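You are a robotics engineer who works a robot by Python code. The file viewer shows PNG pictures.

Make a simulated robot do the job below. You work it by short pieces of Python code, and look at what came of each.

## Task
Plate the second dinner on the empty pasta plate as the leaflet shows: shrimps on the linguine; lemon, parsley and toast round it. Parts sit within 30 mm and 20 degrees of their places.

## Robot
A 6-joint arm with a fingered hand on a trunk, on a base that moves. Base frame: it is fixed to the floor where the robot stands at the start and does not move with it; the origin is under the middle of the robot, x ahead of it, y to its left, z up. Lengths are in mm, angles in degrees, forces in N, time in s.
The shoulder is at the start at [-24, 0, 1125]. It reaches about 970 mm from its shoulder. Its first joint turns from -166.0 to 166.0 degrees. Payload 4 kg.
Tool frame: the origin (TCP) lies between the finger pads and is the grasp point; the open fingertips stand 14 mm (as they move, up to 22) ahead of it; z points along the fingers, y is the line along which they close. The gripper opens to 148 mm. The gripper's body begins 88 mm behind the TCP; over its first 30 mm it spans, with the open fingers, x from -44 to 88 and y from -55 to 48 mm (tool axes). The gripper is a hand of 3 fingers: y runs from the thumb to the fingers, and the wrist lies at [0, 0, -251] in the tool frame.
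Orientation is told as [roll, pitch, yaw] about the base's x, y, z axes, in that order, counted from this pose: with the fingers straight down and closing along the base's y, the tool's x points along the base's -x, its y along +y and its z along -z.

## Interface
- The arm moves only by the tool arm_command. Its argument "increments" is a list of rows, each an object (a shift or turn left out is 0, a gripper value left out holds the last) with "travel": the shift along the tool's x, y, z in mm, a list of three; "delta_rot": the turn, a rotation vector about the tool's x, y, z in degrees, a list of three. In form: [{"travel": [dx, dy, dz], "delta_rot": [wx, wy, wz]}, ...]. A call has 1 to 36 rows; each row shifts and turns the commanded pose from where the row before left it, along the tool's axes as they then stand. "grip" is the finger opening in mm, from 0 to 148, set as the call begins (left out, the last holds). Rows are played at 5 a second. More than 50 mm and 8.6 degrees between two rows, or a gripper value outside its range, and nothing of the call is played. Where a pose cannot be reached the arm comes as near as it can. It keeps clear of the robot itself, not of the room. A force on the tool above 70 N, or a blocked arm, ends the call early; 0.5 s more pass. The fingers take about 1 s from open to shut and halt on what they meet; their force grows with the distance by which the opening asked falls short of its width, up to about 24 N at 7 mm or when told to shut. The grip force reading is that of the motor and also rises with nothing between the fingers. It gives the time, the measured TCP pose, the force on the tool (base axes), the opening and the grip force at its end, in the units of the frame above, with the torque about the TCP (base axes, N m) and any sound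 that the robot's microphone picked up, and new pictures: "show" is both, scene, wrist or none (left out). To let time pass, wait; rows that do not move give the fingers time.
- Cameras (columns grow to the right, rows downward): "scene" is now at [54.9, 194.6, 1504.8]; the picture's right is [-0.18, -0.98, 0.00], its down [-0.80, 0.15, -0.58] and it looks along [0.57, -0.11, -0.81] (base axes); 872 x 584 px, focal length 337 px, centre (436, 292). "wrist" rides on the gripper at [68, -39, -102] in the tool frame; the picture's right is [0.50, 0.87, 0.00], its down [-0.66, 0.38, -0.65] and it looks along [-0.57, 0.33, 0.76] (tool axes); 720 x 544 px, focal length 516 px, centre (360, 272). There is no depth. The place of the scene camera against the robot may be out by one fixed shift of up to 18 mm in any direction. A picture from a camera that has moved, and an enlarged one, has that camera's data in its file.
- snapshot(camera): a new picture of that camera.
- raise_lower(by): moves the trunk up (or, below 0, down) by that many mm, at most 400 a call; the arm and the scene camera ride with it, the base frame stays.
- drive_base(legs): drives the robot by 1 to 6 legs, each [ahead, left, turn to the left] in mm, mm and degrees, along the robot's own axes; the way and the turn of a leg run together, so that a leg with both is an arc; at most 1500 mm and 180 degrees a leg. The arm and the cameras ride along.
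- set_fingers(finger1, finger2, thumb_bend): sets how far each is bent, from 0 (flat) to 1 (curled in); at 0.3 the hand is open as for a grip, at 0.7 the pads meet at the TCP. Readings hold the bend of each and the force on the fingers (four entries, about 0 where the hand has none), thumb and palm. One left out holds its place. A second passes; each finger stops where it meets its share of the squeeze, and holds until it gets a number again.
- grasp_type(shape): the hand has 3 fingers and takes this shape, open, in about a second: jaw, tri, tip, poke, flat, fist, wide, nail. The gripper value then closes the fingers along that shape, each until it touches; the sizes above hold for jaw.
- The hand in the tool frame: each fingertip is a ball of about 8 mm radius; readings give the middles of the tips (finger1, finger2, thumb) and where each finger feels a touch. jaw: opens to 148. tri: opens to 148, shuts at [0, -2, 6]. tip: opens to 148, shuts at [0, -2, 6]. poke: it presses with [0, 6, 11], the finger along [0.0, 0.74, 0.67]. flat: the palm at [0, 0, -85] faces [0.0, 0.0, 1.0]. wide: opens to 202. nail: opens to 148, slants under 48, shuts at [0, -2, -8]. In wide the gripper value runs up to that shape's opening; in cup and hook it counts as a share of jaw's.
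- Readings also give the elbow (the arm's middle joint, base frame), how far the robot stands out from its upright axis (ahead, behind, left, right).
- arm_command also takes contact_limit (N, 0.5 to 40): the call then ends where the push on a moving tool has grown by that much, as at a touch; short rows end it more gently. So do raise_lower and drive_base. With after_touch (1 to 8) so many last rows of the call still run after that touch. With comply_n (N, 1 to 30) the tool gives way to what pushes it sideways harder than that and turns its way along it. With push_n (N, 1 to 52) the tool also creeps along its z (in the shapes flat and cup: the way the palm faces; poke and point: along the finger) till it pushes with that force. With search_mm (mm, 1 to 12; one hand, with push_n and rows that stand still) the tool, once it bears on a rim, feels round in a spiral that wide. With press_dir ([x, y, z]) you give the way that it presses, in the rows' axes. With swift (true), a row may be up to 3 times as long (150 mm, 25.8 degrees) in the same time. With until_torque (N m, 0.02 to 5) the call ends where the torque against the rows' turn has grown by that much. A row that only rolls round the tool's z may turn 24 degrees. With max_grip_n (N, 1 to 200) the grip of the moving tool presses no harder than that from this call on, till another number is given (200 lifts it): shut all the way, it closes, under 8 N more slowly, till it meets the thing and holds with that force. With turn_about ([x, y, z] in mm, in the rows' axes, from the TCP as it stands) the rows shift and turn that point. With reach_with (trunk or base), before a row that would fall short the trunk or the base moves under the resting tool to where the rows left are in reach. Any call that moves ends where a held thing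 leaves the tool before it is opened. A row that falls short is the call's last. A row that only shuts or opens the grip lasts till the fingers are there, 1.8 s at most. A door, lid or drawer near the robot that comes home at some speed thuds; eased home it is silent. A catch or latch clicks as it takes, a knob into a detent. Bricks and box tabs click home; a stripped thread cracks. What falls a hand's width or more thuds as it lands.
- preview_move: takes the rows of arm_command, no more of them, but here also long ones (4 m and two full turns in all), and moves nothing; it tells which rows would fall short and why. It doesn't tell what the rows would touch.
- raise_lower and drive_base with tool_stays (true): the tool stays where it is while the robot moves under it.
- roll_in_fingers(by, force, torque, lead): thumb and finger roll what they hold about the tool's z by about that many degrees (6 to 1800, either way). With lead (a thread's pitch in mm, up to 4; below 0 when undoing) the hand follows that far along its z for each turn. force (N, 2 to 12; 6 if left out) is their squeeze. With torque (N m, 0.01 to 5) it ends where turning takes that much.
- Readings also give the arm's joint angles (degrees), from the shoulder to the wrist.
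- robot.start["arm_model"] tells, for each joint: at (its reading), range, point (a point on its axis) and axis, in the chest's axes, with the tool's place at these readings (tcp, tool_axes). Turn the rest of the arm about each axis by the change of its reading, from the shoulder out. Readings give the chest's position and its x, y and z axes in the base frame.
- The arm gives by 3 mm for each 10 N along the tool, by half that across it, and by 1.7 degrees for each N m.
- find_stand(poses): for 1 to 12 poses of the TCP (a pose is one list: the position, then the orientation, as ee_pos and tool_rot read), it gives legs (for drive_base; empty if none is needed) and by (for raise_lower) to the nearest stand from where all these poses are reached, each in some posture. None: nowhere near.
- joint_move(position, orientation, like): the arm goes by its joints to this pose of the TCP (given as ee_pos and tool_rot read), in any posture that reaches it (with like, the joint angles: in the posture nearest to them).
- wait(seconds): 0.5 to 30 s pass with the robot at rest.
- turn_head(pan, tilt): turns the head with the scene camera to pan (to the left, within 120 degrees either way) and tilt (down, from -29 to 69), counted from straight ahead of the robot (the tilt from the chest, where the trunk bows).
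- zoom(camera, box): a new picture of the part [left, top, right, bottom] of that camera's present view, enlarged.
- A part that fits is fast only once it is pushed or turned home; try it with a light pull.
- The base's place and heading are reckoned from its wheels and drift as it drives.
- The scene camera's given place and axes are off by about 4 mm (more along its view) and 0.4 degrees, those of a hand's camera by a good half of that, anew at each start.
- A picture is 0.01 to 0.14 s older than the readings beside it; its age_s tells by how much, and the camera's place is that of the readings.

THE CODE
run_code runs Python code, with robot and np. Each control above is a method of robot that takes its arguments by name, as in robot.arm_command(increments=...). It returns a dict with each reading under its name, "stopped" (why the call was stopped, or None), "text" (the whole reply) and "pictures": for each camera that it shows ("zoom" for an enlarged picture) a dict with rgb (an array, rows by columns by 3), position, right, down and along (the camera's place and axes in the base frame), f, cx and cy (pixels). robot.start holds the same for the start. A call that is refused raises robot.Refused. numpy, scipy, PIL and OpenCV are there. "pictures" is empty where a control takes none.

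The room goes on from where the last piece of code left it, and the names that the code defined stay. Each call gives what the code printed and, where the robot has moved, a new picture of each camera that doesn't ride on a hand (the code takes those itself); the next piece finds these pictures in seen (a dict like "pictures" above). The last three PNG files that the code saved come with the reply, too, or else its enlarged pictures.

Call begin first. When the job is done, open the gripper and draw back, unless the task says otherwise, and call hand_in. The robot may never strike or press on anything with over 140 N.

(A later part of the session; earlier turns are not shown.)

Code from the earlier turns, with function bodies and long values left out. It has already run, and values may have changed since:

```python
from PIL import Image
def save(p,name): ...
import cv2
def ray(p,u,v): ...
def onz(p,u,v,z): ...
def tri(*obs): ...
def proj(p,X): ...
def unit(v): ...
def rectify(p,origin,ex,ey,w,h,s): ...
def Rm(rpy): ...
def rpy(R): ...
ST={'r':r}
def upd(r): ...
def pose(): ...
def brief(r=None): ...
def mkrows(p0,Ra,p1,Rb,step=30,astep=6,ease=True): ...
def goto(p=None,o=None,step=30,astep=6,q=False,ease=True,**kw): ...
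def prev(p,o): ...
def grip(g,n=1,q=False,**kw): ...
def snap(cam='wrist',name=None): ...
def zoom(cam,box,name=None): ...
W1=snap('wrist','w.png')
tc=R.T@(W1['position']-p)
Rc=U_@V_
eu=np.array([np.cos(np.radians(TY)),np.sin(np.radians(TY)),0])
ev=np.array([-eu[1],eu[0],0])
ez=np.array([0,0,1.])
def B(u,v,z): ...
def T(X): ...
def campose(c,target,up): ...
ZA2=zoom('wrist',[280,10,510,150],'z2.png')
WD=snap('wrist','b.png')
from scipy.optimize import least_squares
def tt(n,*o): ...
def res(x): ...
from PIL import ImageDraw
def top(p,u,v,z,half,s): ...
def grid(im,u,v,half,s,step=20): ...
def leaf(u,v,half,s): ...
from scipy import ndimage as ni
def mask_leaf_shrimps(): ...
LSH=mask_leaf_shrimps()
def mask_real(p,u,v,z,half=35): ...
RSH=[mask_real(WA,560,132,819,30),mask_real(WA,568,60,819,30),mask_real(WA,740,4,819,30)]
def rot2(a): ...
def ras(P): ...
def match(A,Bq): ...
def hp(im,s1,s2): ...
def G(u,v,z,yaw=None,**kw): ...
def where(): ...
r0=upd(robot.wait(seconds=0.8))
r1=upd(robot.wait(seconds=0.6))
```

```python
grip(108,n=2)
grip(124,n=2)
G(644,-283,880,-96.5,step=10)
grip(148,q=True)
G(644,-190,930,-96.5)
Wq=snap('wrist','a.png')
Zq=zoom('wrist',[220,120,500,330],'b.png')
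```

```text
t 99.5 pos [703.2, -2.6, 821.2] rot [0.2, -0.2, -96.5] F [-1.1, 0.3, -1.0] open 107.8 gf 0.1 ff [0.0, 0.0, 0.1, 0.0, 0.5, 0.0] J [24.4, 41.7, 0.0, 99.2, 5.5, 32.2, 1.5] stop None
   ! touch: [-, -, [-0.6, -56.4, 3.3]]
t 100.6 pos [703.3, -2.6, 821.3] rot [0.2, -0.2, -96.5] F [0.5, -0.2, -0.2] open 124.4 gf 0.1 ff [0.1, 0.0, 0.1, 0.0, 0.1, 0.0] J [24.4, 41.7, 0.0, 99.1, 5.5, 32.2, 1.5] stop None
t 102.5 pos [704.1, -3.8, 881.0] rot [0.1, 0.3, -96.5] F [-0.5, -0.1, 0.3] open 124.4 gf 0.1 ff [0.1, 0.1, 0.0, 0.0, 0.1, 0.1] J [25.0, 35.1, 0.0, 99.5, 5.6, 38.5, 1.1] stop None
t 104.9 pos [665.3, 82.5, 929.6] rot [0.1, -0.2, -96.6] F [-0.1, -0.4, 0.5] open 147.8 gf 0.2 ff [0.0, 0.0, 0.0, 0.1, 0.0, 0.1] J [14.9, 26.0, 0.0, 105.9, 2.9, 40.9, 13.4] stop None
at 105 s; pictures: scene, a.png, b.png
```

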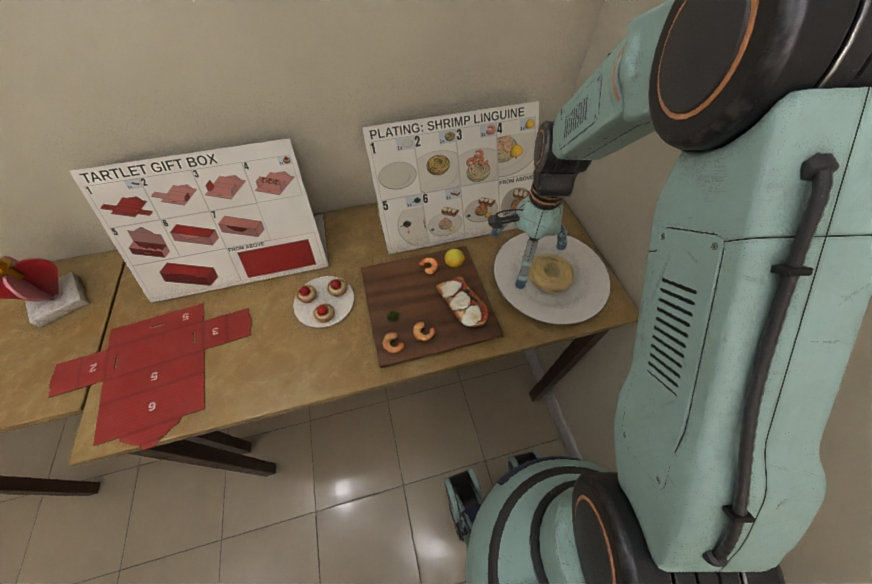

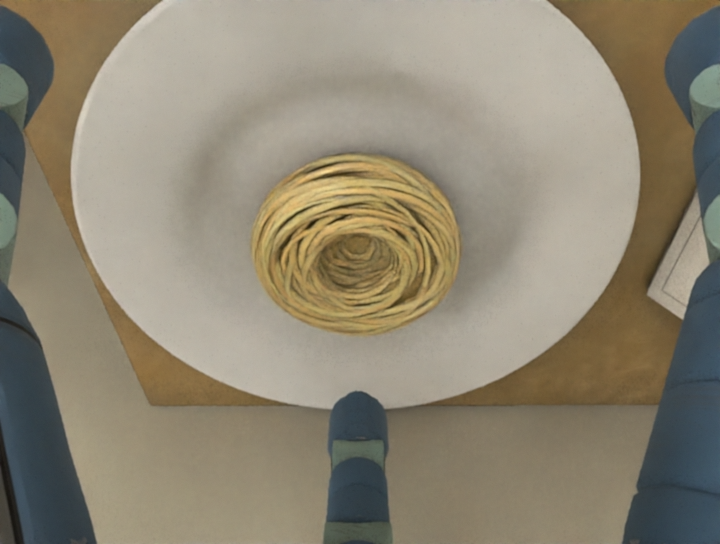

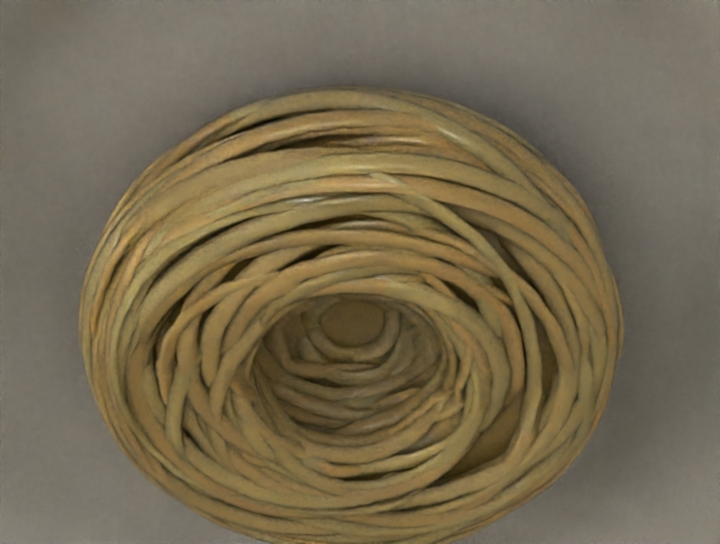

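```python
def sdf(P,half=110,s=4):
    I=np.zeros((2*half*s,2*half*s),bool); q=((P+half)*s).astype(int); I[q[:,0],q[:,1]]=1
    I=ni.binary_closing(I,iterations=2)
    D=(ni.distance_transform_edt(~I)-ni.distance_transform_edt(I))/s
    D=ni.gaussian_filter(D,4)
    return lambda X: ni.map_coordinates(D,((np.atleast_2d(X)+half)*s-.5).T,order=1)
# real shrimp outline put in the three places
A=RSH[2]-RSH[2].mean(0)
L3=[A@rot2(t).T+LSH[i].mean(0) for i,t in enumerate([-24,95,-144])]
f0=sdf(L3[0]); fn=sdf(np.vstack(L3[1:]))
def evalg(c,th):
    rs=np.arange(50,10,-.25); pts=[];ns=[];R_=[];cl=[];off=[]
    for k in range(3):
        a=np.radians(th+120*k); d=np.array([np.cos(a),np.sin(a)])
        v=f0(c+rs[:,None]*d); i=np.argmax(v<7.5)
        if v[i]>=7.5: return None
        p=c+rs[i]*d; g=np.array([f0(p+[1,0])[0]-f0(p-[1,0])[0],f0(p+[0,1])[0]-f0(p-[0,1])[0]]); g=unit(g)
        pts.append(p-7.5*g); ns.append(g); R_.append(rs[i]); off.append(np.degrees(np.arcsin(d[0]*g[1]-d[1]*g[0])))
    ro=max(R_)+4
    for k in range(3):
        a=np.radians(th+120*k); d=np.array([np.cos(a),np.sin(a)])
        cl.append(fn(c+np.linspace(R_[k],ro+4,6)[:,None]*d).min())
    return np.array(R_),np.array(off),np.array(cl)
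out=[]
for th in range(-30,90,3):
    for cu in np.arange(24,44,1.):
        for cv_ in np.arange(-10,11,1.):
            e=evalg(np.array([cu,cv_]),th)
            if e is None: continue
            R_,off,cl=e
            if np.ptp(R_)<4 and abs(off).max()<35: out.append((cl.min(),abs(off).max(),th,cu,cv_,R_,off,cl))
for lim in (10,15,20,25,30,35):
    o=sorted([x for x in out if x[1]<lim],key=lambda x:-x[0])[:2]
    for x in o: print(lim,[np.round(y,1) for y in x[2:]])
```

```text
10 [np.int64(9), np.float64(31.0), np.float64(-1.0), array([30.5, 32.2, 28.8]), array([-4.2, -8.8, -1.1]), array([57.6,  0.2, 14.2])]
10 [np.int64(6), np.float64(29.0), np.float64(0.0), array([32.2, 30. , 29.2]), array([-1.2, -9.7,  3.4]), array([57.5,  0.2, 10.3])]
15 [np.int64(0), np.float64(29.0), np.float64(-1.0), array([32.2, 30.2, 28.5]), array([ -2.9, -13.4,   1.4]), array([56.6,  3.9,  7.4])]
15 [np.int64(3), np.float64(30.0), np.float64(-1.0), array([31.2, 31. , 28.8]), array([ -2. , -13.4,   6.2]), array([56.9,  3.4, 10. ])]
20 [np.int64(-3), np.float64(29.0), np.float64(-1.0), array([32. , 30. , 28.5]), array([ -7.2, -18.9,  -1.1]), array([55.9,  6. ,  5.7])]
20 [np.int64(0), np.float64(30.0), np.float64(-1.0), array([31.2, 30.5, 29. ]), array([ -2.9, -18. ,   4.9]), array([56.6,  5.3,  8.3])]
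25 [np.int64(-3), np.float64(31.0), np.float64(-2.0), array([30. , 31.2, 28.5]), array([-10.3, -25. ,   7.5]), array([55.7,  8. ,  7.9])]
25 [np.int64(-3), np.float64(30.0), np.float64(-2.0), array([31., 31., 28.]), array([-10.4, -21.6,   4.1]), array([55.7,  7.1,  7.1])]
30 [np.int64(-3), np.float64(33.0), np.float64(-2.0), array([28. , 31.2, 29.2]), array([-10. , -28.7,  12.3]), array([55.7, 10. ,  9.5])]
30 [np.int64(-3), np.float64(32.0), np.float64(-2.0), array([29. , 31.2, 29. ]), array([-10.2, -26.8,  10.5]), array([55.7,  9. ,  8.7])]
35 [np.int64(-3), np.float64(33.0), np.float64(-2.0), array([28. , 31.2, 29.2]), array([-10. , -28.7,  12.3]), array([55.7, 10. ,  9.5])]
35 [np.int64(0), np.float64(34.0), np.float64(-1.0), array([27.2, 31. , 30.2]), array([ -2.9, -31. ,  11.5]), array([56.6,  9.3, 11.7])]
at 105 s; pictures: none, as the robot has not moved
```

```python
G(640,-190,960,-36.5)
r=grip(54,n=8); where()
Zf=zoom('scene',[460,170,610,290],'a.png')
snap('wrist','b.png')
for lim in (15,20,25):
    o=sorted([x for x in out if x[1]<lim and x[2]>30],key=lambda x:x[1])[:3]
    for x in o: print(lim,[np.round(y,1) for y in x[2:]])
```

```text
t 107.8 pos [663.6, 80.5, 962.0] rot [-0.2, 0.2, -36.3] F [0.5, 0.6, 0.5] open 147.8 gf 0.0 ff [0.2, 0.0, 0.1, 0.0, 0.0, 0.0] J [15.3, 22.7, 0.0, 105.2, 3.0, 45.1, -47.1] stop None
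t 111.4 pos [663.4, 80.5, 961.8] rot [-0.2, 0.2, -36.4] F [0.1, 0.2, -0.4] open 53.9 gf 0.2 ff [0.0, 0.1, 0.0, 0.1, 0.0, 0.1] J [15.3, 22.8, 0.0, 105.2, 3.0, 45.1, -47.0] stop None
T [ 640.5 -190.7  961.8] rot [-0.2, 0.2, -36.4] tips [array([ 640.1, -156.4,  955.8]), array([ 670.3, -207.9,  955.3]), array([ 610.2, -208.6,  955.6])]
15 [np.int64(33), np.float64(29.0), np.float64(-1.0), array([32.8, 32.5, 29. ]), array([ 5.8,  3.5, -2.5]), array([50.8, -6.4, 24.3])]
15 [np.int64(33), np.float64(30.0), np.float64(0.0), array([31.2, 33. , 30. ]), array([ 6.6, -2.7, -0.5]), array([50.5, -6.3, 25.3])]
15 [np.int64(33), np.float64(29.0), np.float64(0.0), array([32. , 32.2, 30. ]), array([ 8.4, -0.3, -2.5]), array([50.1, -6.3, 24.4])]
20 [np.int64(33), np.float64(29.0), np.float64(-1.0), array([32.8, 32.5, 29. ]), array([ 5.8,  3.5, -2.5]), array([50.8, -6.4, 24.3])]
20 [np.int64(33), np.float64(30.0), np.float64(0.0), array([31.2, 33. , 30. ]), array([ 6.6, -2.7, -0.5]), array([50.5, -6.3, 25.3])]
20 [np.int64(33), np.float64(29.0), np.float64(0.0), array([32. , 32.2, 30. ]), array([ 8.4, -0.3, -2.5]), array([50.1, -6.3, 24.4])]
25 [np.int64(33), np.float64(29.0), np.float64(-1.0), array([32.8, 32.5, 29. ]), array([ 5.8,  3.5, -2.5]), array([50.8, -6.4, 24.3])]
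25 [np.int64(33), np.float64(30.0), np.float64(0.0), array([31.2, 33. , 30. ]), array([ 6.6, -2.7, -0.5]), array([50.5, -6.3, 25.3])]
25 [np.int64(33), np.float64(29.0), np.float64(0.0), array([32. , 32.2, 30. ]), array([ 8.4, -0.3, -2.5]), array([50.1, -6.3, 24.4])]
at 111 s; pictures: scene, a.png, b.png
```

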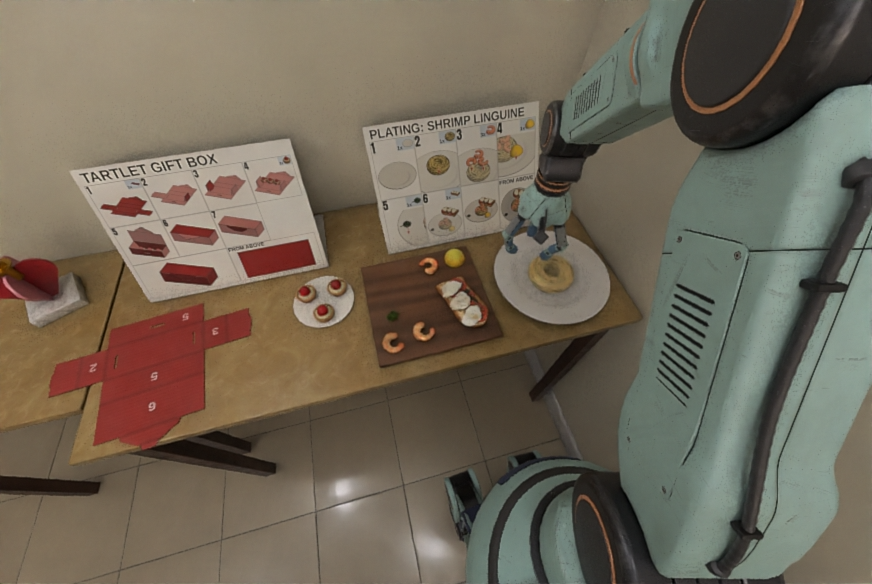

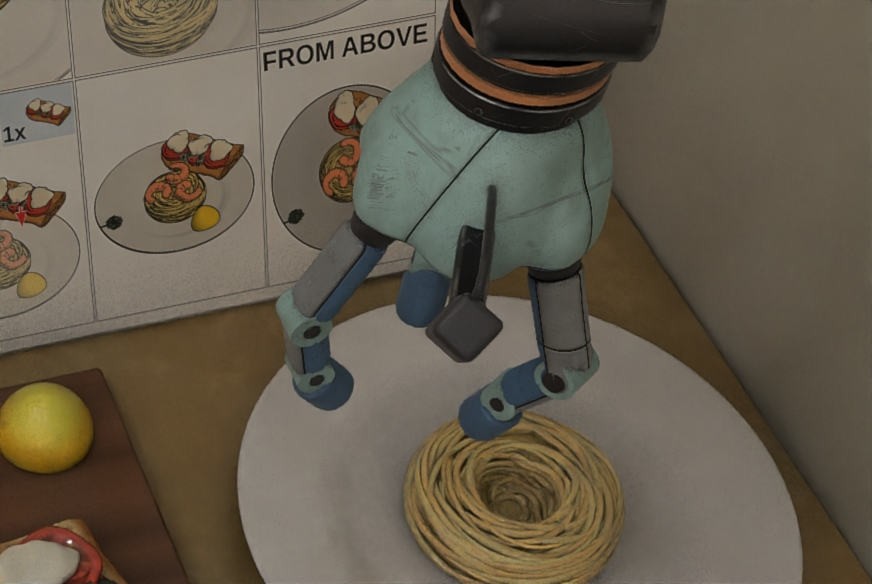

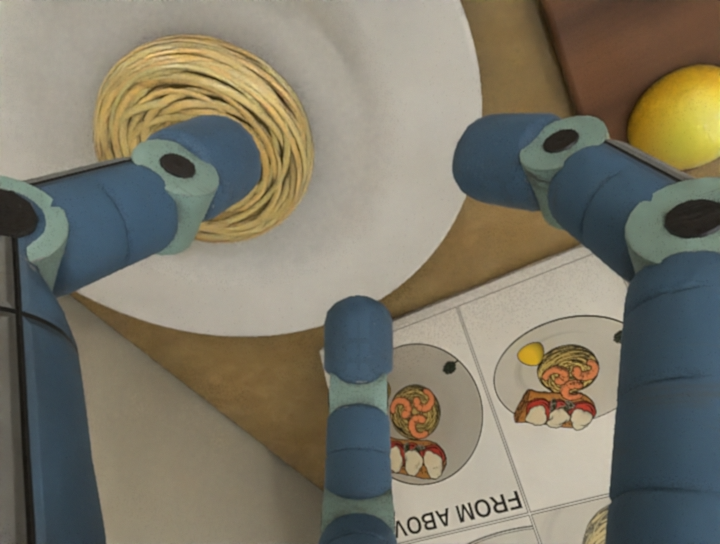

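```python
def toolray(u,v): return tc,Rc@np.array([(u-360)/515.8,(v-272)/515.8,1])
a=np.radians(30); d=np.array([np.cos(a),np.sin(a),0]); nn=np.array([np.sin(a),-np.cos(a),0])
for q in [(561,140),(692,217)]:
    o,dd=toolray(*q); X=o+dd*(10.5-o@nn)/(dd@nn); print('r',X@d,'z',X[2])
def gripplan(i,ang,c=(30,-1),th=0):
    # i: real shrimp, ang: turn that takes it to the top place; returns centre and finger direction on the board
    cc=RSH[i].mean(0)+rot2(-ang)@(np.array(c)-LSH[0].mean(0))
    return cc,th-ang
cc,th=gripplan(2,-24,(29.5,-1),-3); print(cc,th)
G(cc[0],cc[1],900,th-6.5,step=30)
G(cc[0],cc[1],860,th-6.5,grip=58)
where()
Ws=snap('wrist','a.png')
```

```text
r 49.04131513899732 z -11.639795145059438
r 57.5464257642039 z -42.98370198227691
[741.2   3.8] 21
t 114.1 pos [679.0, 297.6, 899.6] rot [-0.1, 0.2, 14.5] F [0.0, -0.7, -0.2] open 53.9 gf 0.1 ff [0.0, 0.0, 0.0, 0.0, 0.0, 0.0] J [-6.9, 39.1, 0.0, 85.7, -1.2, 47.8, -73.0] stop None
t 114.8 pos [678.6, 298.7, 861.8] rot [0.4, -0.3, 14.3] F [-0.1, -0.4, -0.1] open 57.9 gf 0.1 ff [0.0, 0.0, 0.1, 0.1, 0.0, 0.0] J [-6.7, 42.5, 0.0, 86.6, -0.9, 42.9, -73.3] stop None
T [741.4   3.3 861.8] rot [0.4, -0.3, 14.3] tips [array([712.5,  26.3, 855.9]), array([775.5,  16.2, 855.7]), array([736.1, -32.2, 855.5])]
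at 115 s; pictures: scene, a.png
```

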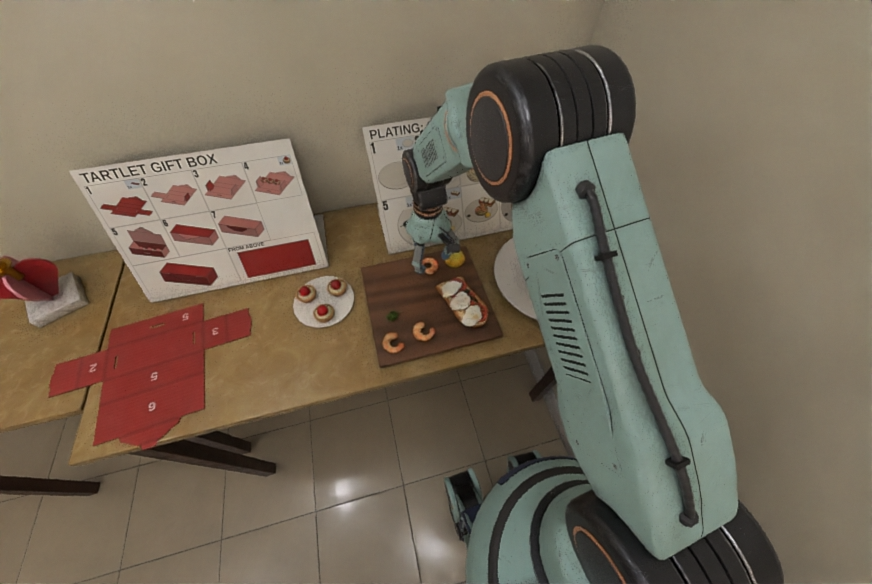

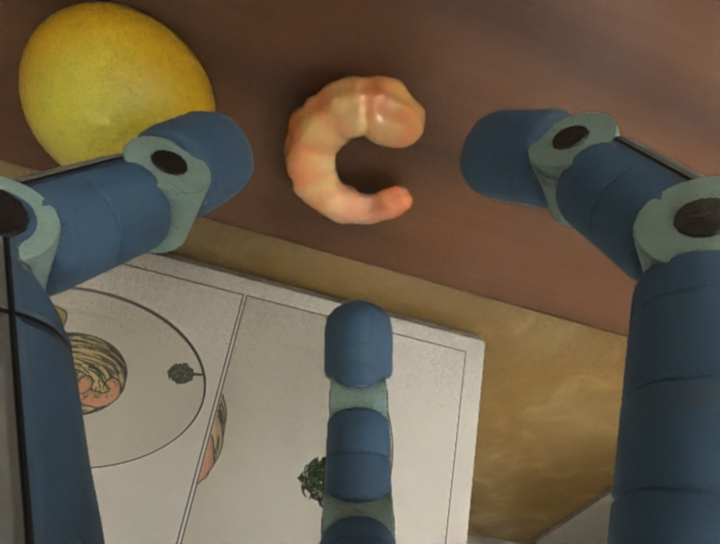

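```python
def overlay(p,u,v,z,half,s,pts=None,circ=None):
    im=top(p,u,v,z,half,s); I=Image.fromarray(grid(im,u,v,half,s,10)); D=ImageDraw.Draw(I)
    if pts is not None:
        for P in pts:
            m=np.zeros(im.shape[:2],np.uint8); q=np.stack([(u+half-P[:,0])*s,(v+half-P[:,1])*s],1).astype(int).clip(0,im.shape[0]-1); m[q[:,0],q[:,1]]=1
            m=ni.binary_closing(m,iterations=3).astype(np.uint8)
            for c in cv2.findContours(m,cv2.RETR_EXTERNAL,cv2.CHAIN_APPROX_NONE)[0]:
                D.line([tuple(x) for x in c[:,0].tolist()],fill=(0,255,0))
    for (a,b,r_) in (circ or []):
        x=(v+half-b)*s;y=(u+half-a)*s; D.ellipse([x-r_*s,y-r_*s,x+r_*s,y+r_*s],outline=(255,0,255))
    return np.array(I)
def tipsT():
    p,R=pose(); return [T(p+R@np.array(t)) for t in ST['r']['fingertips']]
Image.fromarray(overlay(Ws,741,0,819,60,7,[RSH[2]],[(t[0],t[1],8) for t in tipsT()])).save('a.png')
def ymask(p):
    h=cv2.cvtColor(p['rgb'],cv2.COLOR_RGB2HSV).astype(int)
    return (h[...,0]>=19)&(h[...,0]<=36)&(h[...,1]>135)&(h[...,2]>85)
views=[ZA2,WD,W1]
Ms=[]
for p in views:
    m=ni.binary_fill_holes(ni.binary_closing(ymask(p),iterations=3)); m=ni.binary_opening(m,iterations=4)
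    lab,n=ni.label(m); q=proj(p,B(751,-66,824))[0].astype(int); Ms.append(ni.binary_fill_holes(lab==lab[q[1],q[0]]))
U,V=np.meshgrid(np.arange(715,790,.5),np.arange(-105,-30,.5),indexing='ij')
for z in range(808,850,3):
    X=U.reshape(-1,1)*eu+V.reshape(-1,1)*ev+z*ez; ok=np.ones(len(X),bool)
    for p,m in zip(views,Ms):
        q=proj(p,X).astype(int); ok&=m[q[:,1].clip(0,m.shape[0]-1),q[:,0].clip(0,m.shape[1]-1)]
    D=ni.distance_transform_edt(ok.reshape(U.shape))*.5; i=np.argmax(D); print(z,D.max().round(1),U.flat[i],V.flat[i])
```

```text
808 21.8 753.5 -69.0
811 24.5 751.5 -67.5
814 25.1 751.0 -66.5
817 25.1 751.0 -66.5
820 24.3 751.0 -67.0
823 23.5 750.5 -67.0
826 22.1 750.0 -67.0
829 20.2 749.5 -66.5
832 18.1 748.5 -67.0
835 15.9 747.0 -65.5
838 13.2 745.0 -64.0
841 10.4 744.5 -63.5
844 7.5 743.5 -62.5
847 4.6 742.5 -61.5
at 115 s; pictures: a.png
```

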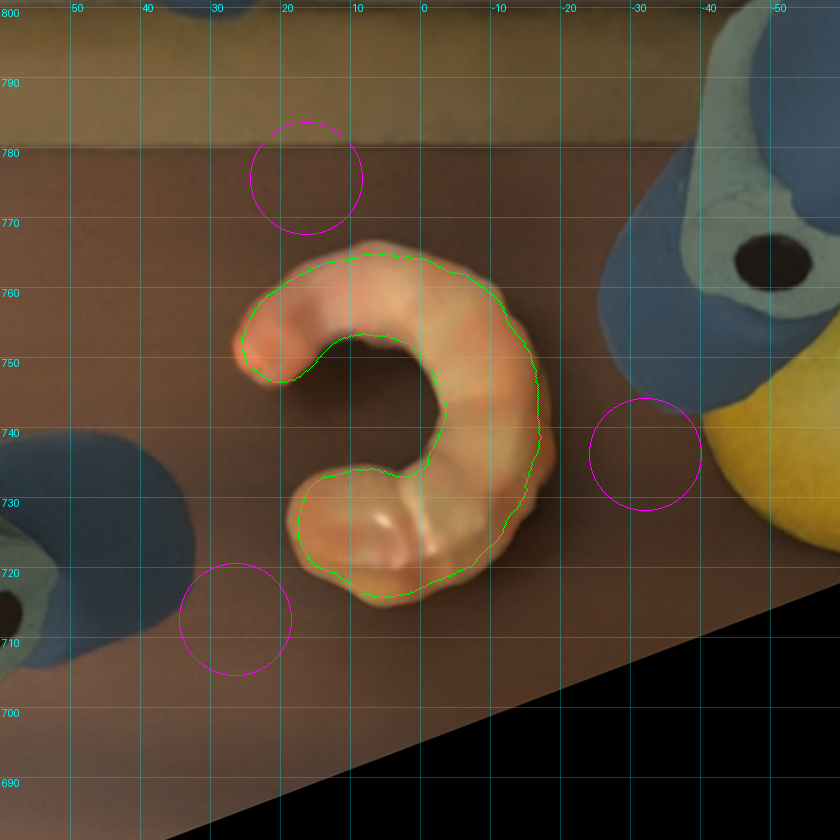

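```python
grip(55,n=3,q=True)
G(741.2,4.3,840,13,step=10)
r=G(741.2,4.3,826.5,13,step=3,contact_limit=2)
where()
snap('wrist','a.png')
```

```text
t 116.9 pos [676.6, 302.0, 841.0] rot [0.0, 0.1, 13.3] F [0.0, 0.5, -0.6] open 55.4 gf 0.0 ff [0.1, 0.0, 0.1, 0.0, 0.0, 0.1] J [-7.2, 45.0, 0.0, 85.6, -1.4, 42.0, -71.3] stop None
t 119.0 pos [678.5, 299.3, 827.4] rot [0.1, 0.1, 12.7] F [-0.2, -0.1, 0.5] open 55.5 gf 0.1 ff [0.0, 0.4, 0.1, 0.1, 0.0, 0.0] J [-6.8, 46.4, 0.0, 85.3, -1.3, 40.8, -71.2] stop stopped in row 7: the force on the tool changed by as much as was asked; the commanded pose now lies on the row's line, as far along as the tool got
   ! touch: [-, [-31.5, 17.4, 15.1], -]
T [741.6   3.9 827.4] rot [0.1, 0.1, 12.7] tips [array([716.1,  27.9, 821.8]), array([775.3,  16.3, 821.6]), array([735. , -30.3, 821.2])]
at 119 s; pictures: scene, a.png
```

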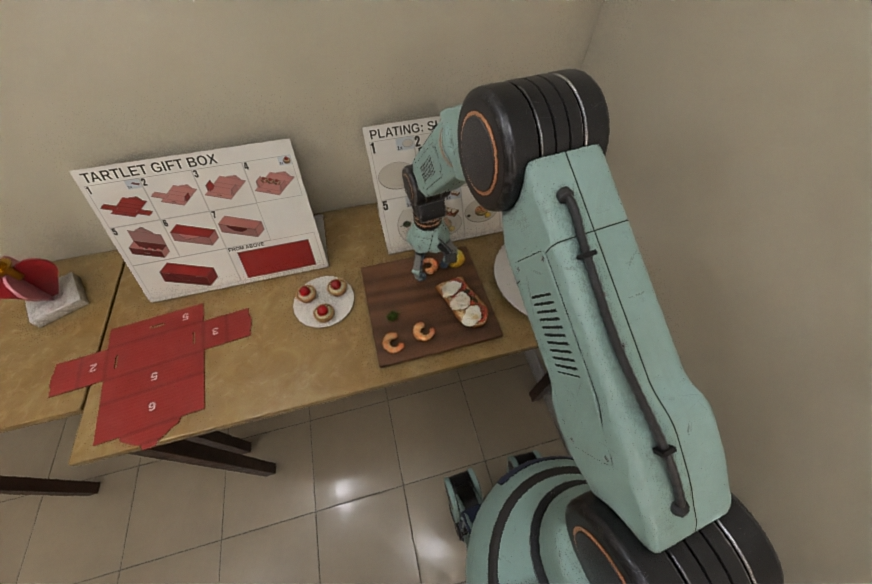

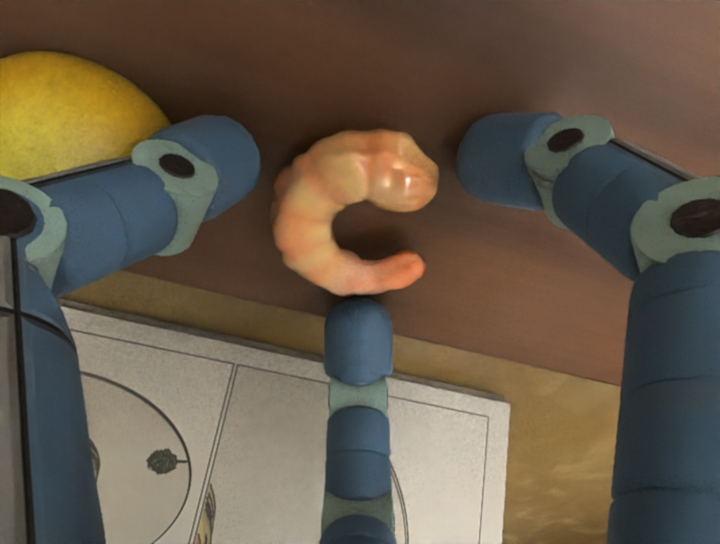

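```python
def rel(du,dv,dz,n=1,**kw):
    p,R=pose(); t=(R.T@B(du,dv,dz)/n).tolist()
    r=upd(robot.arm_command(increments=[{'travel':t}]*n,**kw)); brief(r); return r
rel(0,0,0.8)
r=grip(30,n=6,max_grip_n=4)
where()
Wg=snap('wrist','a.png')
```

```text
t 119.5 pos [679.7, 296.9, 828.2] rot [0.1, 0.1, 12.7] F [0.5, 0.8, -0.3] open 55.5 gf 0.1 ff [0.0, 0.0, 0.0, 0.0, 0.1, 0.1] J [-6.7, 46.2, 0.0, 85.4, -1.3, 40.8, -71.3] stop None
t 121.1 pos [679.7, 296.9, 828.2] rot [0.1, 0.1, 12.7] F [-0.1, 0.1, 0.3] open 42.6 gf 4.5 ff [3.5, 2.8, 0.0, 0.0, 3.5, 0.1] J [-6.7, 46.3, 0.0, 85.4, -1.3, 40.9, -71.3] stop None
   ! touch: [[23.0, 9.4, 7.3], [-18.6, 12.1, 6.3], [1.1, -23.0, 7.1]]
T [741.7   1.2 828.2] rot [0.1, 0.1, 12.7] tips [array([720. ,  20.8, 822. ]), array([768.8,  10.2, 823.2]), array([736.6, -27.3, 821.4])]
at 121 s; pictures: scene, a.png
```

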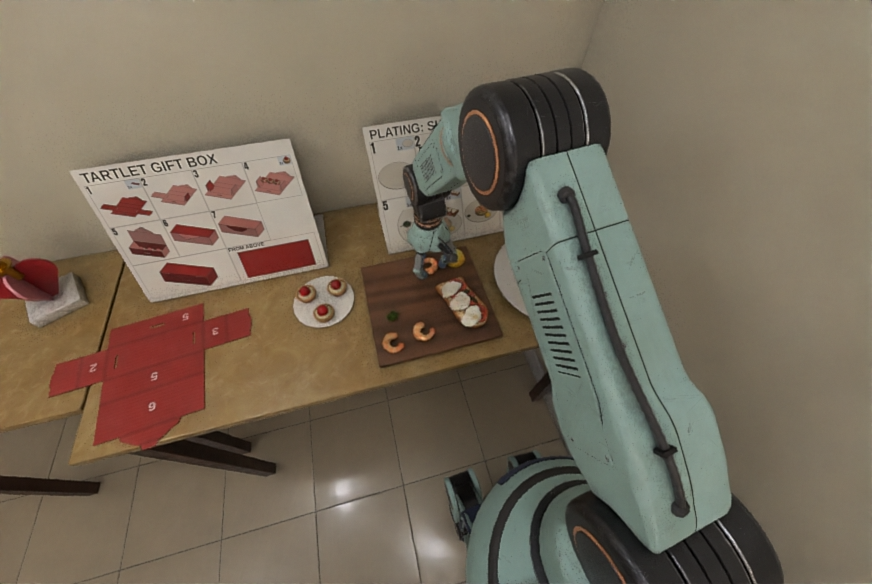

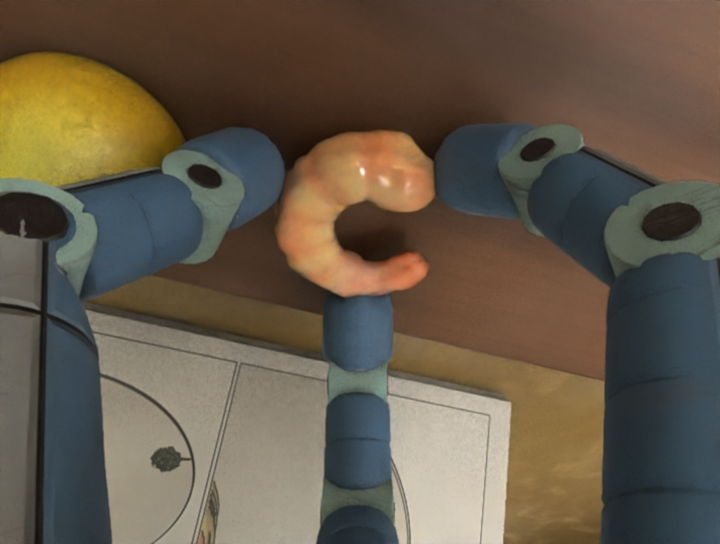

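```python
rel(0,0,24,n=5)
G(735,0,900,12.7,step=15)
Wh=snap('wrist','a.png')
def shrimp_mask(im):
    f=im.astype(float)
    m=(f[...,0]>1.18*f[...,1])&(f[...,0]>125)
    return m
def inhand(p,dz=-9,show='b.png',lo=125):
    P,R=pose(); t=T(P); z=t[2]+dz; s=4; half=40
    im=top(p,t[0],t[1],z,half,s); f=im.astype(float)
    m=(f[...,0]>1.12*f[...,1])&(f[...,0]>lo)&(f[...,0]>1.3*f[...,2])
    m=ni.binary_fill_holes(ni.binary_opening(ni.binary_closing(m,iterations=2),iterations=3))
    lab,n=ni.label(m); k=lab==1+np.argmax([(lab==i).sum() for i in range(1,n+1)])
    y,x=np.nonzero(k); Q=np.stack([t[0]+half-(y+.5)/s,t[1]+half-(x+.5)/s],1)
    ms=[match(Q,Bq) for Bq in LSH]
    print('area',len(Q)/16,'offset',Q.mean(0)-t[:2],ms)
    if show: Image.fromarray(overlay(p,t[0],t[1],z,50,7,[Q],[(a[0],a[1],8) for a in tipsT()])).save(show)
    return Q.mean(0)-t[:2],[m[0] for m in ms]
off,angs=inhand(Wh)
```

```text
t 122.7 pos [680.7, 299.9, 848.2] rot [0.1, 0.1, 12.7] F [0.7, -0.2, -0.3] open 32.1 gf 4.2 ff [0.1, 0.0, 0.0, 0.1, 0.0, 0.1] J [-6.8, 44.4, 0.0, 85.3, -1.3, 42.8, -71.3] stop stopped in row 5: the held thing left the tool; the commanded pose is now the measured one
t 124.3 pos [672.7, 293.0, 899.2] rot [0.1, 0.1, 12.7] F [0.2, 0.0, 0.5] open 28.8 gf 0.1 ff [0.0, 0.1, 0.1, 0.0, 0.0, 0.1] J [-6.6, 38.2, 0.0, 87.8, -1.1, 46.5, -71.5] stop None
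area 487.5 offset [ 5.1 16.9] [(np.int64(-123), np.float64(0.27)), (np.int64(-2), np.float64(0.27)), (np.int64(119), np.float64(0.27))]
at 124 s; pictures: scene, a.png, b.png
```

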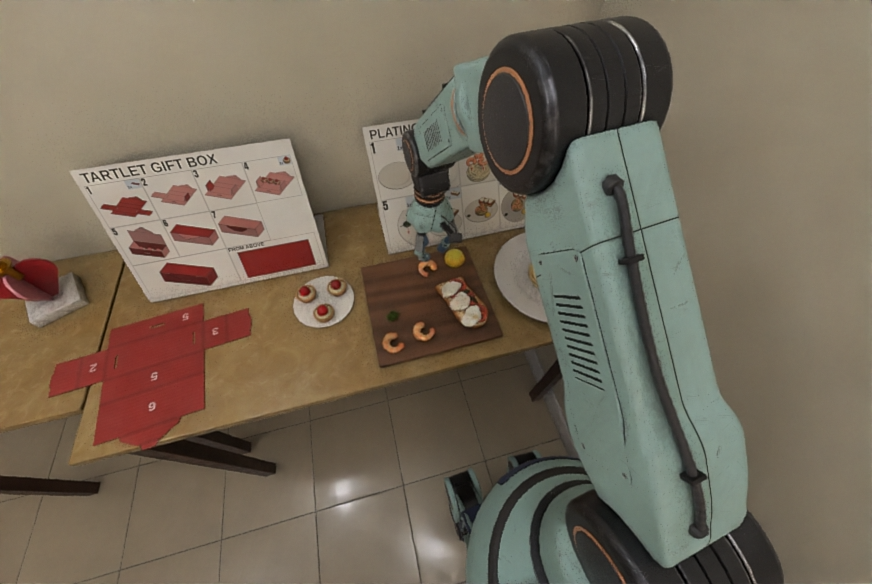

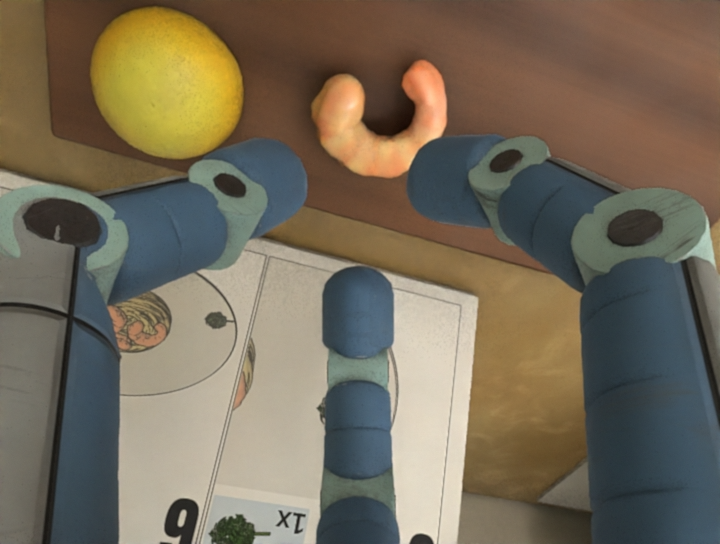

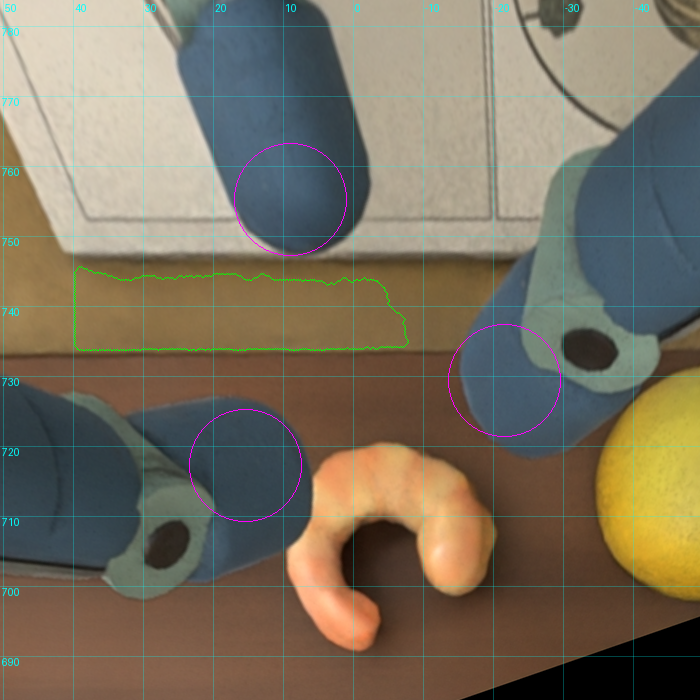

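```python
Aq=L3[0]
def pen(x,th):
    c=x[:2]; a=np.radians(th+120*np.arange(3)); return f0(c+x[2]*np.stack([np.cos(a),np.sin(a)],1))-7
for th in range(-12,108,4):
    s_=least_squares(pen,[30,0,33],args=(th,)); e=evalg(s_.x[:2],th)
    print(th,s_.x,None if e is None else (e[1],e[2]))
grip(60,q=True)
Wt=snap('wrist','a.png')
```

```text
-12 [31.6 -2.5 28.4] (array([ -1.3, -38.8,   0.9]), array([53.7, 14.9,  3.2]))
-8 [31.3 -1.6 28.9] (array([ -4.7, -29.7,   2.5]), array([54.6, 12.1,  4.9]))
-4 [31.3 -1.  29.3] (array([ -7.7, -26.6,   5.2]), array([55.9,  9.6,  7. ]))
0 [31.2 -0.3 29.6] (array([ -1. , -26. ,   7.5]), array([56.7,  7. ,  9. ]))
4 [31.   0.3 29.8] (array([  0.6, -18.5,   6.3]), array([57.4,  4.4, 10.9]))
8 [30.8  0.7 30. ] (array([ -1.7, -15.1,   2.9]), array([57.5,  1.8, 12.9]))
12 [30.7  0.9 30.2] (array([-2. , -7.7, -4.5]), array([56.6, -0.7, 14.9]))
16 [30.6  0.9 30.3] (array([-3.8, -3.4, -4.5]), array([55.9, -3. , 17. ]))
20 [30.5  0.9 30.5] (array([  0.3, -13.5,  -6.2]), array([54.9, -5.3, 19. ]))
24 [30.   1.1 30.8] (array([  5.7, -19.9,  -1.5]), array([53.4, -6.2, 20.7]))
28 [29.4  1.3 30.9] (array([  8.5, -15.9,   0.4]), array([51.4, -6.3, 22.1]))
32 [28.8  1.3 31. ] (array([12.1, -7.5, -2. ]), array([49.5, -6.4, 23.7]))
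36 [28.4  1.1 30.8] (array([15.3,  0.6, -3.1]), array([47.7, -6.4, 25.5]))
40 [28.2  0.8 30.6] (array([20.8,  3.8,  0.4]), array([45.8, -6.6, 27.2]))
44 [27.9  0.3 30.2] (array([27.4,  6.9, -5.1]), array([43.8, -7.1, 28.8]))
48 [27.8 -0.5 29.8] (array([ 32.1,  11.5, -15.5]), array([41.8, -4.8, 30.6]))
52 [27.9 -1.4 29.5] (array([ 35.6,   7.9, -13.9]), array([40.1, -1.8, 32.5]))
56 [27.6 -2.4 29. ] (array([ 42.8,   4.1, -10.5]), array([37.9,  1.4, 33.9]))
60 [27.1 -3.7 28.3] (array([ 52. ,   8.7, -11. ]), array([35.4,  0.2, 34.7]))
64 [27.2 -4.9 27.5] (array([ 53.2,  18.2, -10.1]), array([33.6, -3.2, 36.1]))
68 [27.3 -6.2 26.6] (array([ 57.9,  13.8, -11.5]), array([31.7, -6.4, 37. ]))
72 [27.6 -7.7 25.5] (array([ 66.3,  24.8, -13.7]), array([30.4, -7.3, 38.1]))
76 [28.1 -9.2 24.4] (array([ 56.4,  15.6, -16.9]), array([29.3, -7.7, 38.9]))
80 [28.8 -9.5 24.2] (array([-14.2,  20. , -17.3]), array([28.2, -7.1, 40.5]))
84 [29.5 -8.7 24.7] (array([-52.2,  19.1,  -5.7]), array([26.6, -6.5, 42.6]))
88 [30.1 -7.5 25.5] (array([-52.4,  19.2, -17.7]), array([24.9, -5.7, 45. ]))
92 [31.  -6.7 26. ] (array([-52.5,  21.1, -12.4]), array([23.5, -3.8, 47.3]))
96 [31.3 -5.5 26.6] (array([-46.8,  15.9,  -6.5]), array([21.6, -2.2, 49.2]))
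100 [31.6 -4.5 27.2] (array([-44. ,   8. ,  -8.5]), array([19.7, -0.4, 50.9]))
104 [31.7 -3.5 27.8] (array([-41.3,   2.2,  -8. ]), array([17.5,  1.5, 52.6]))
at 125 s; pictures: scene, a.png
```

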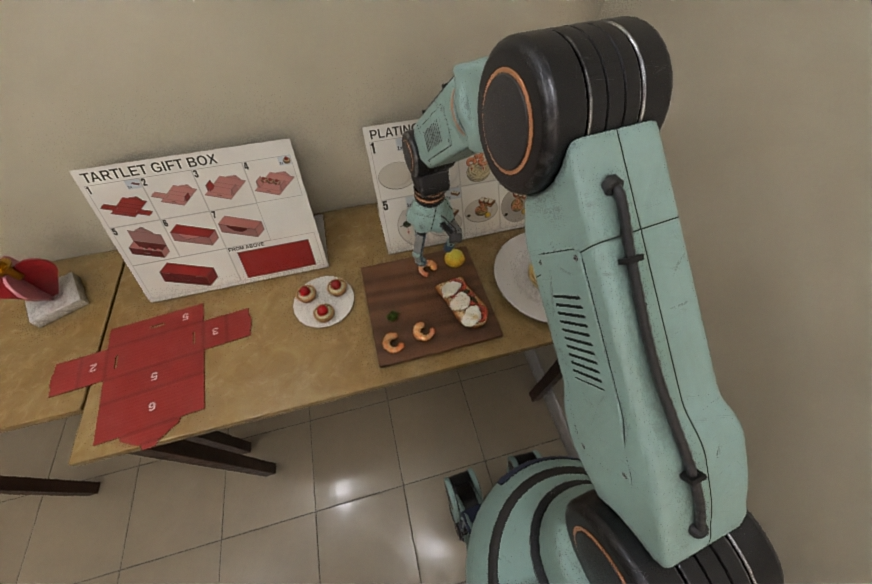

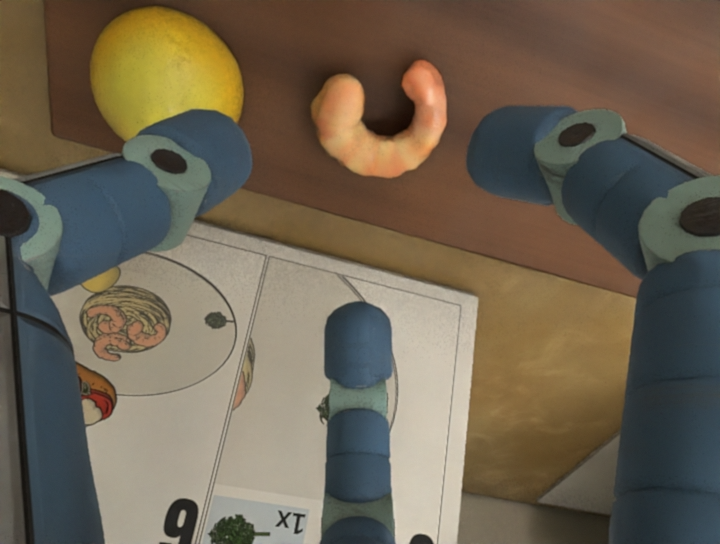

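```python
print(T(onz(Wt,378,120,820)))
def mask2(p,u,v,z,half=32,th=None):
    s=4; im=top(p,u,v,z,half,s); f=im.astype(float); g=f[...,0].copy()
    g[(f[...,0]<1.1*f[...,1])|(f[...,0]<1.2*f[...,2])]=0
    if th is None: th,_=cv2.threshold(g[g>0].astype(np.uint8),0,255,cv2.THRESH_OTSU)
    m=ni.binary_fill_holes(ni.binary_opening(ni.binary_closing(g>th,iterations=1),iterations=3))
    lab,n=ni.label(m); k=lab==1+np.argmax([(lab==i).sum() for i in range(1,n+1)])
    y,x=np.nonzero(k); return np.stack([u+half-(y+.5)/s,v+half-(x+.5)/s],1)
def shrimp_pose(p,u,v,z=820,**kw):
    Q=mask2(p,u,v,z,**kw); a,sc=match(Q,L3[0]); print('area',len(Q)/16,'centroid',Q.mean(0),'turn to top',a,sc); return Q,int(a)
def plan(Q,ang,c=(29.7,1.2),th=26):
    return Q.mean(0)+rot2(-ang)@(np.array(c)-LSH[0].mean(0)),th-ang
c0=T(onz(Wt,378,120,820))
Q,ang=shrimp_pose(Wt,c0[0],c0[1]); cc,th=plan(Q,ang); print(cc,th)
Image.fromarray(overlay(Wt,c0[0],c0[1]-10,820,70,6,[Q],[(cc[0]+36*np.cos(np.radians(th+k)),cc[1]+36*np.sin(np.radians(th+k)),8) for k in (0,120,240)])).save('a.png')
```

```text
[735.3   7.6 820. ]
area 1170.8125 centroid [738.2  10.6] turn to top -129 0.87
[734.    8.6] 155
at 125 s; pictures: a.png
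```

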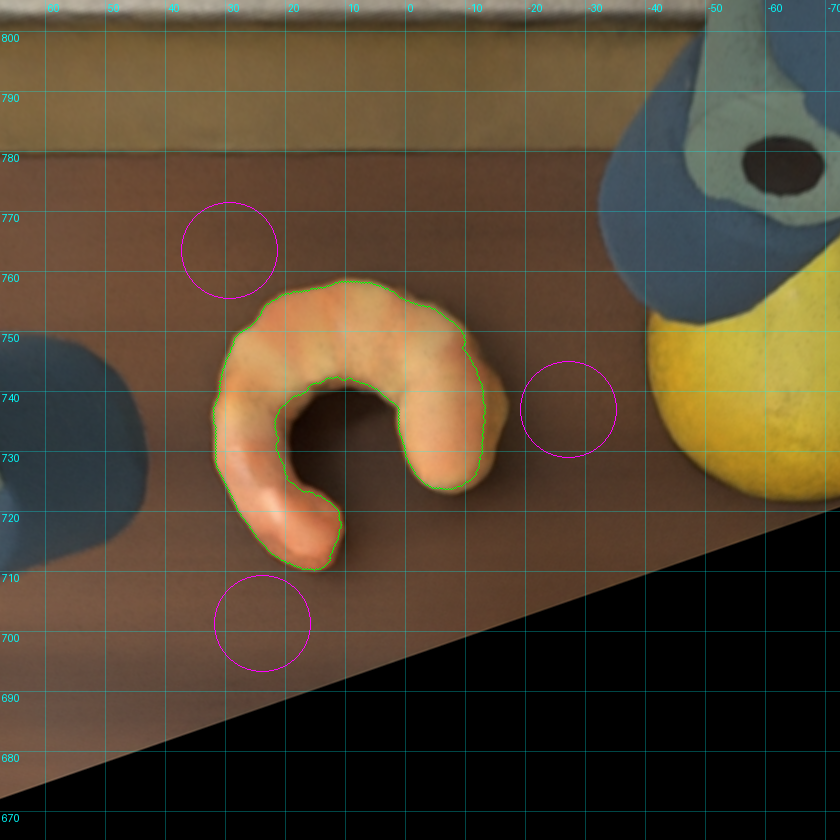

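```python
cc,th=plan(Q,ang,(30.2,1.0),20); cc=cc+[0,-0.8]; print(cc,th)
yaw=th+120+113.5-360; print(yaw)
G(cc[0],cc[1],845,yaw,step=15,grip=58)
r=G(cc[0],cc[1],826.5,yaw,step=3,contact_limit=1.5)
where()
Wg=snap('wrist','a.png')
p,R=pose(); t=T(p)
Image.fromarray(overlay(Wg,t[0],t[1],820,50,7,None,[(a[0],a[1],8) for a in tipsT()])).save('b.png')
```

```text
[733.8   8.4] 149
22.5
t 126.7 pos [670.2, 299.0, 843.2] rot [-0.1, 0.0, 22.6] F [0.5, 0.4, 0.3] open 57.3 gf 0.1 ff [0.1, 0.0, 0.0, 0.0, 0.0, 0.0] J [-7.4, 43.7, 0.0, 87.7, -1.7, 41.0, -80.2] stop None
t 128.6 pos [669.6, 299.7, 828.0] rot [-0.1, -0.2, 22.5] F [-0.1, 0.3, 0.5] open 57.3 gf 0.1 ff [0.1, 0.0, 0.0, 0.0, 0.0, 0.0] J [-7.4, 45.5, 0.0, 87.2, -1.7, 39.7, -80.1] stop None
T [733.6   7.8 828. ] rot [-0.1, -0.2, 22.5] tips [array([702.1,  26.8, 821.7]), array([766. ,  26.3, 821.7]), array([732.9, -29.9, 822.4])]
at 129 s; pictures: scene, a.png, b.png
```

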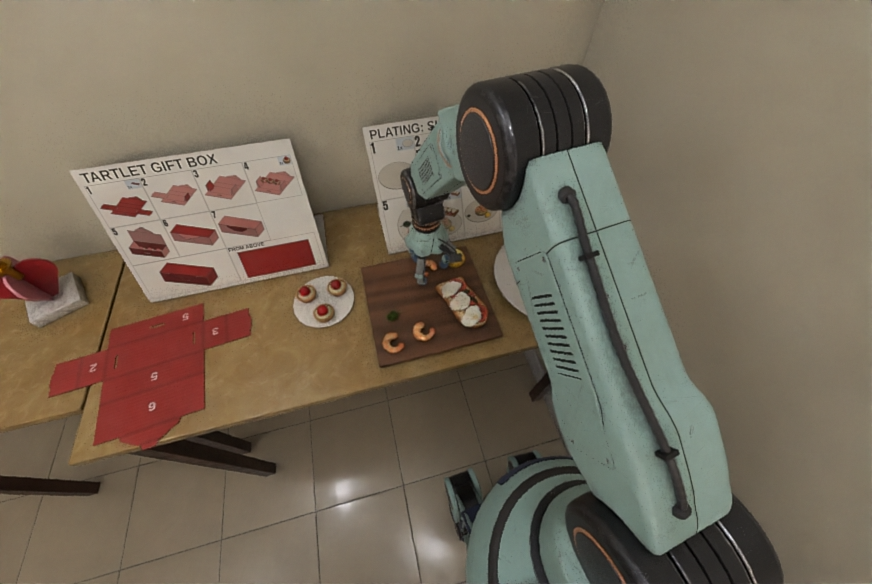

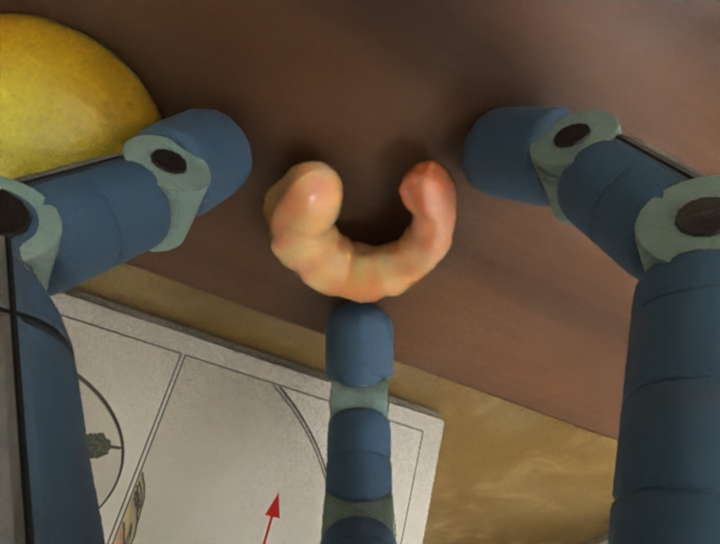

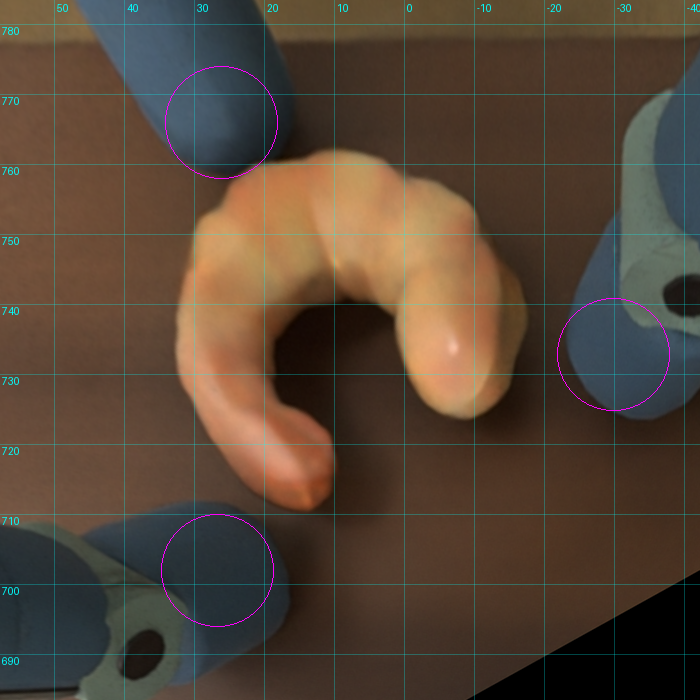

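```python
rel(0.7,0.5,-0.5)
r=grip(30,n=8,max_grip_n=2.5); print(r['fingertips'])
snap('wrist','a.png')
r=rel(0,0,8,n=3); print(r['fingertips'])
snap('wrist','b.png')
```

```text
t 129.0 pos [670.1, 300.6, 828.4] rot [-0.1, -0.2, 22.5] F [0.0, 0.7, 0.7] open 57.3 gf 0.1 ff [0.0, 0.0, 0.0, 0.0, 0.1, 0.0] J [-7.5, 45.6, 0.0, 87.0, -1.7, 39.8, -80.0] stop None
t 131.0 pos [670.0, 300.5, 827.9] rot [-0.1, -0.2, 22.5] F [-0.6, 0.3, 0.6] open 44.8 gf 2.2 ff [2.1, 2.6, 0.0, 0.0, 2.2, 0.0] J [-7.5, 45.6, 0.0, 87.1, -1.7, 39.8, -80.0] stop None
   ! touch: [[20.8, 11.6, 8.6], [-22.2, 12.0, 7.8], [-1.8, -24.3, 5.4]]
[[26.1, 15.0, 5.3], [-26.8, 14.8, 5.7], [0.8, -29.6, 5.2]]
t 131.9 pos [670.8, 300.3, 835.1] rot [-0.1, -0.2, 22.5] F [0.4, 0.3, -0.1] open 44.8 gf 3.1 ff [2.1, 2.6, 0.0, 0.0, 2.3, 0.0] J [-7.5, 44.8, 0.0, 87.3, -1.7, 40.4, -80.0] stop None
   ! touch: [[20.9, 12.1, 8.5], [-21.6, 11.3, 7.8], [-2.3, -23.2, 5.8]]
[[26.1, 15.0, 5.3], [-26.8, 14.8, 5.7], [0.8, -29.6, 5.2]]
at 132 s; pictures: scene, a.png, b.png
```

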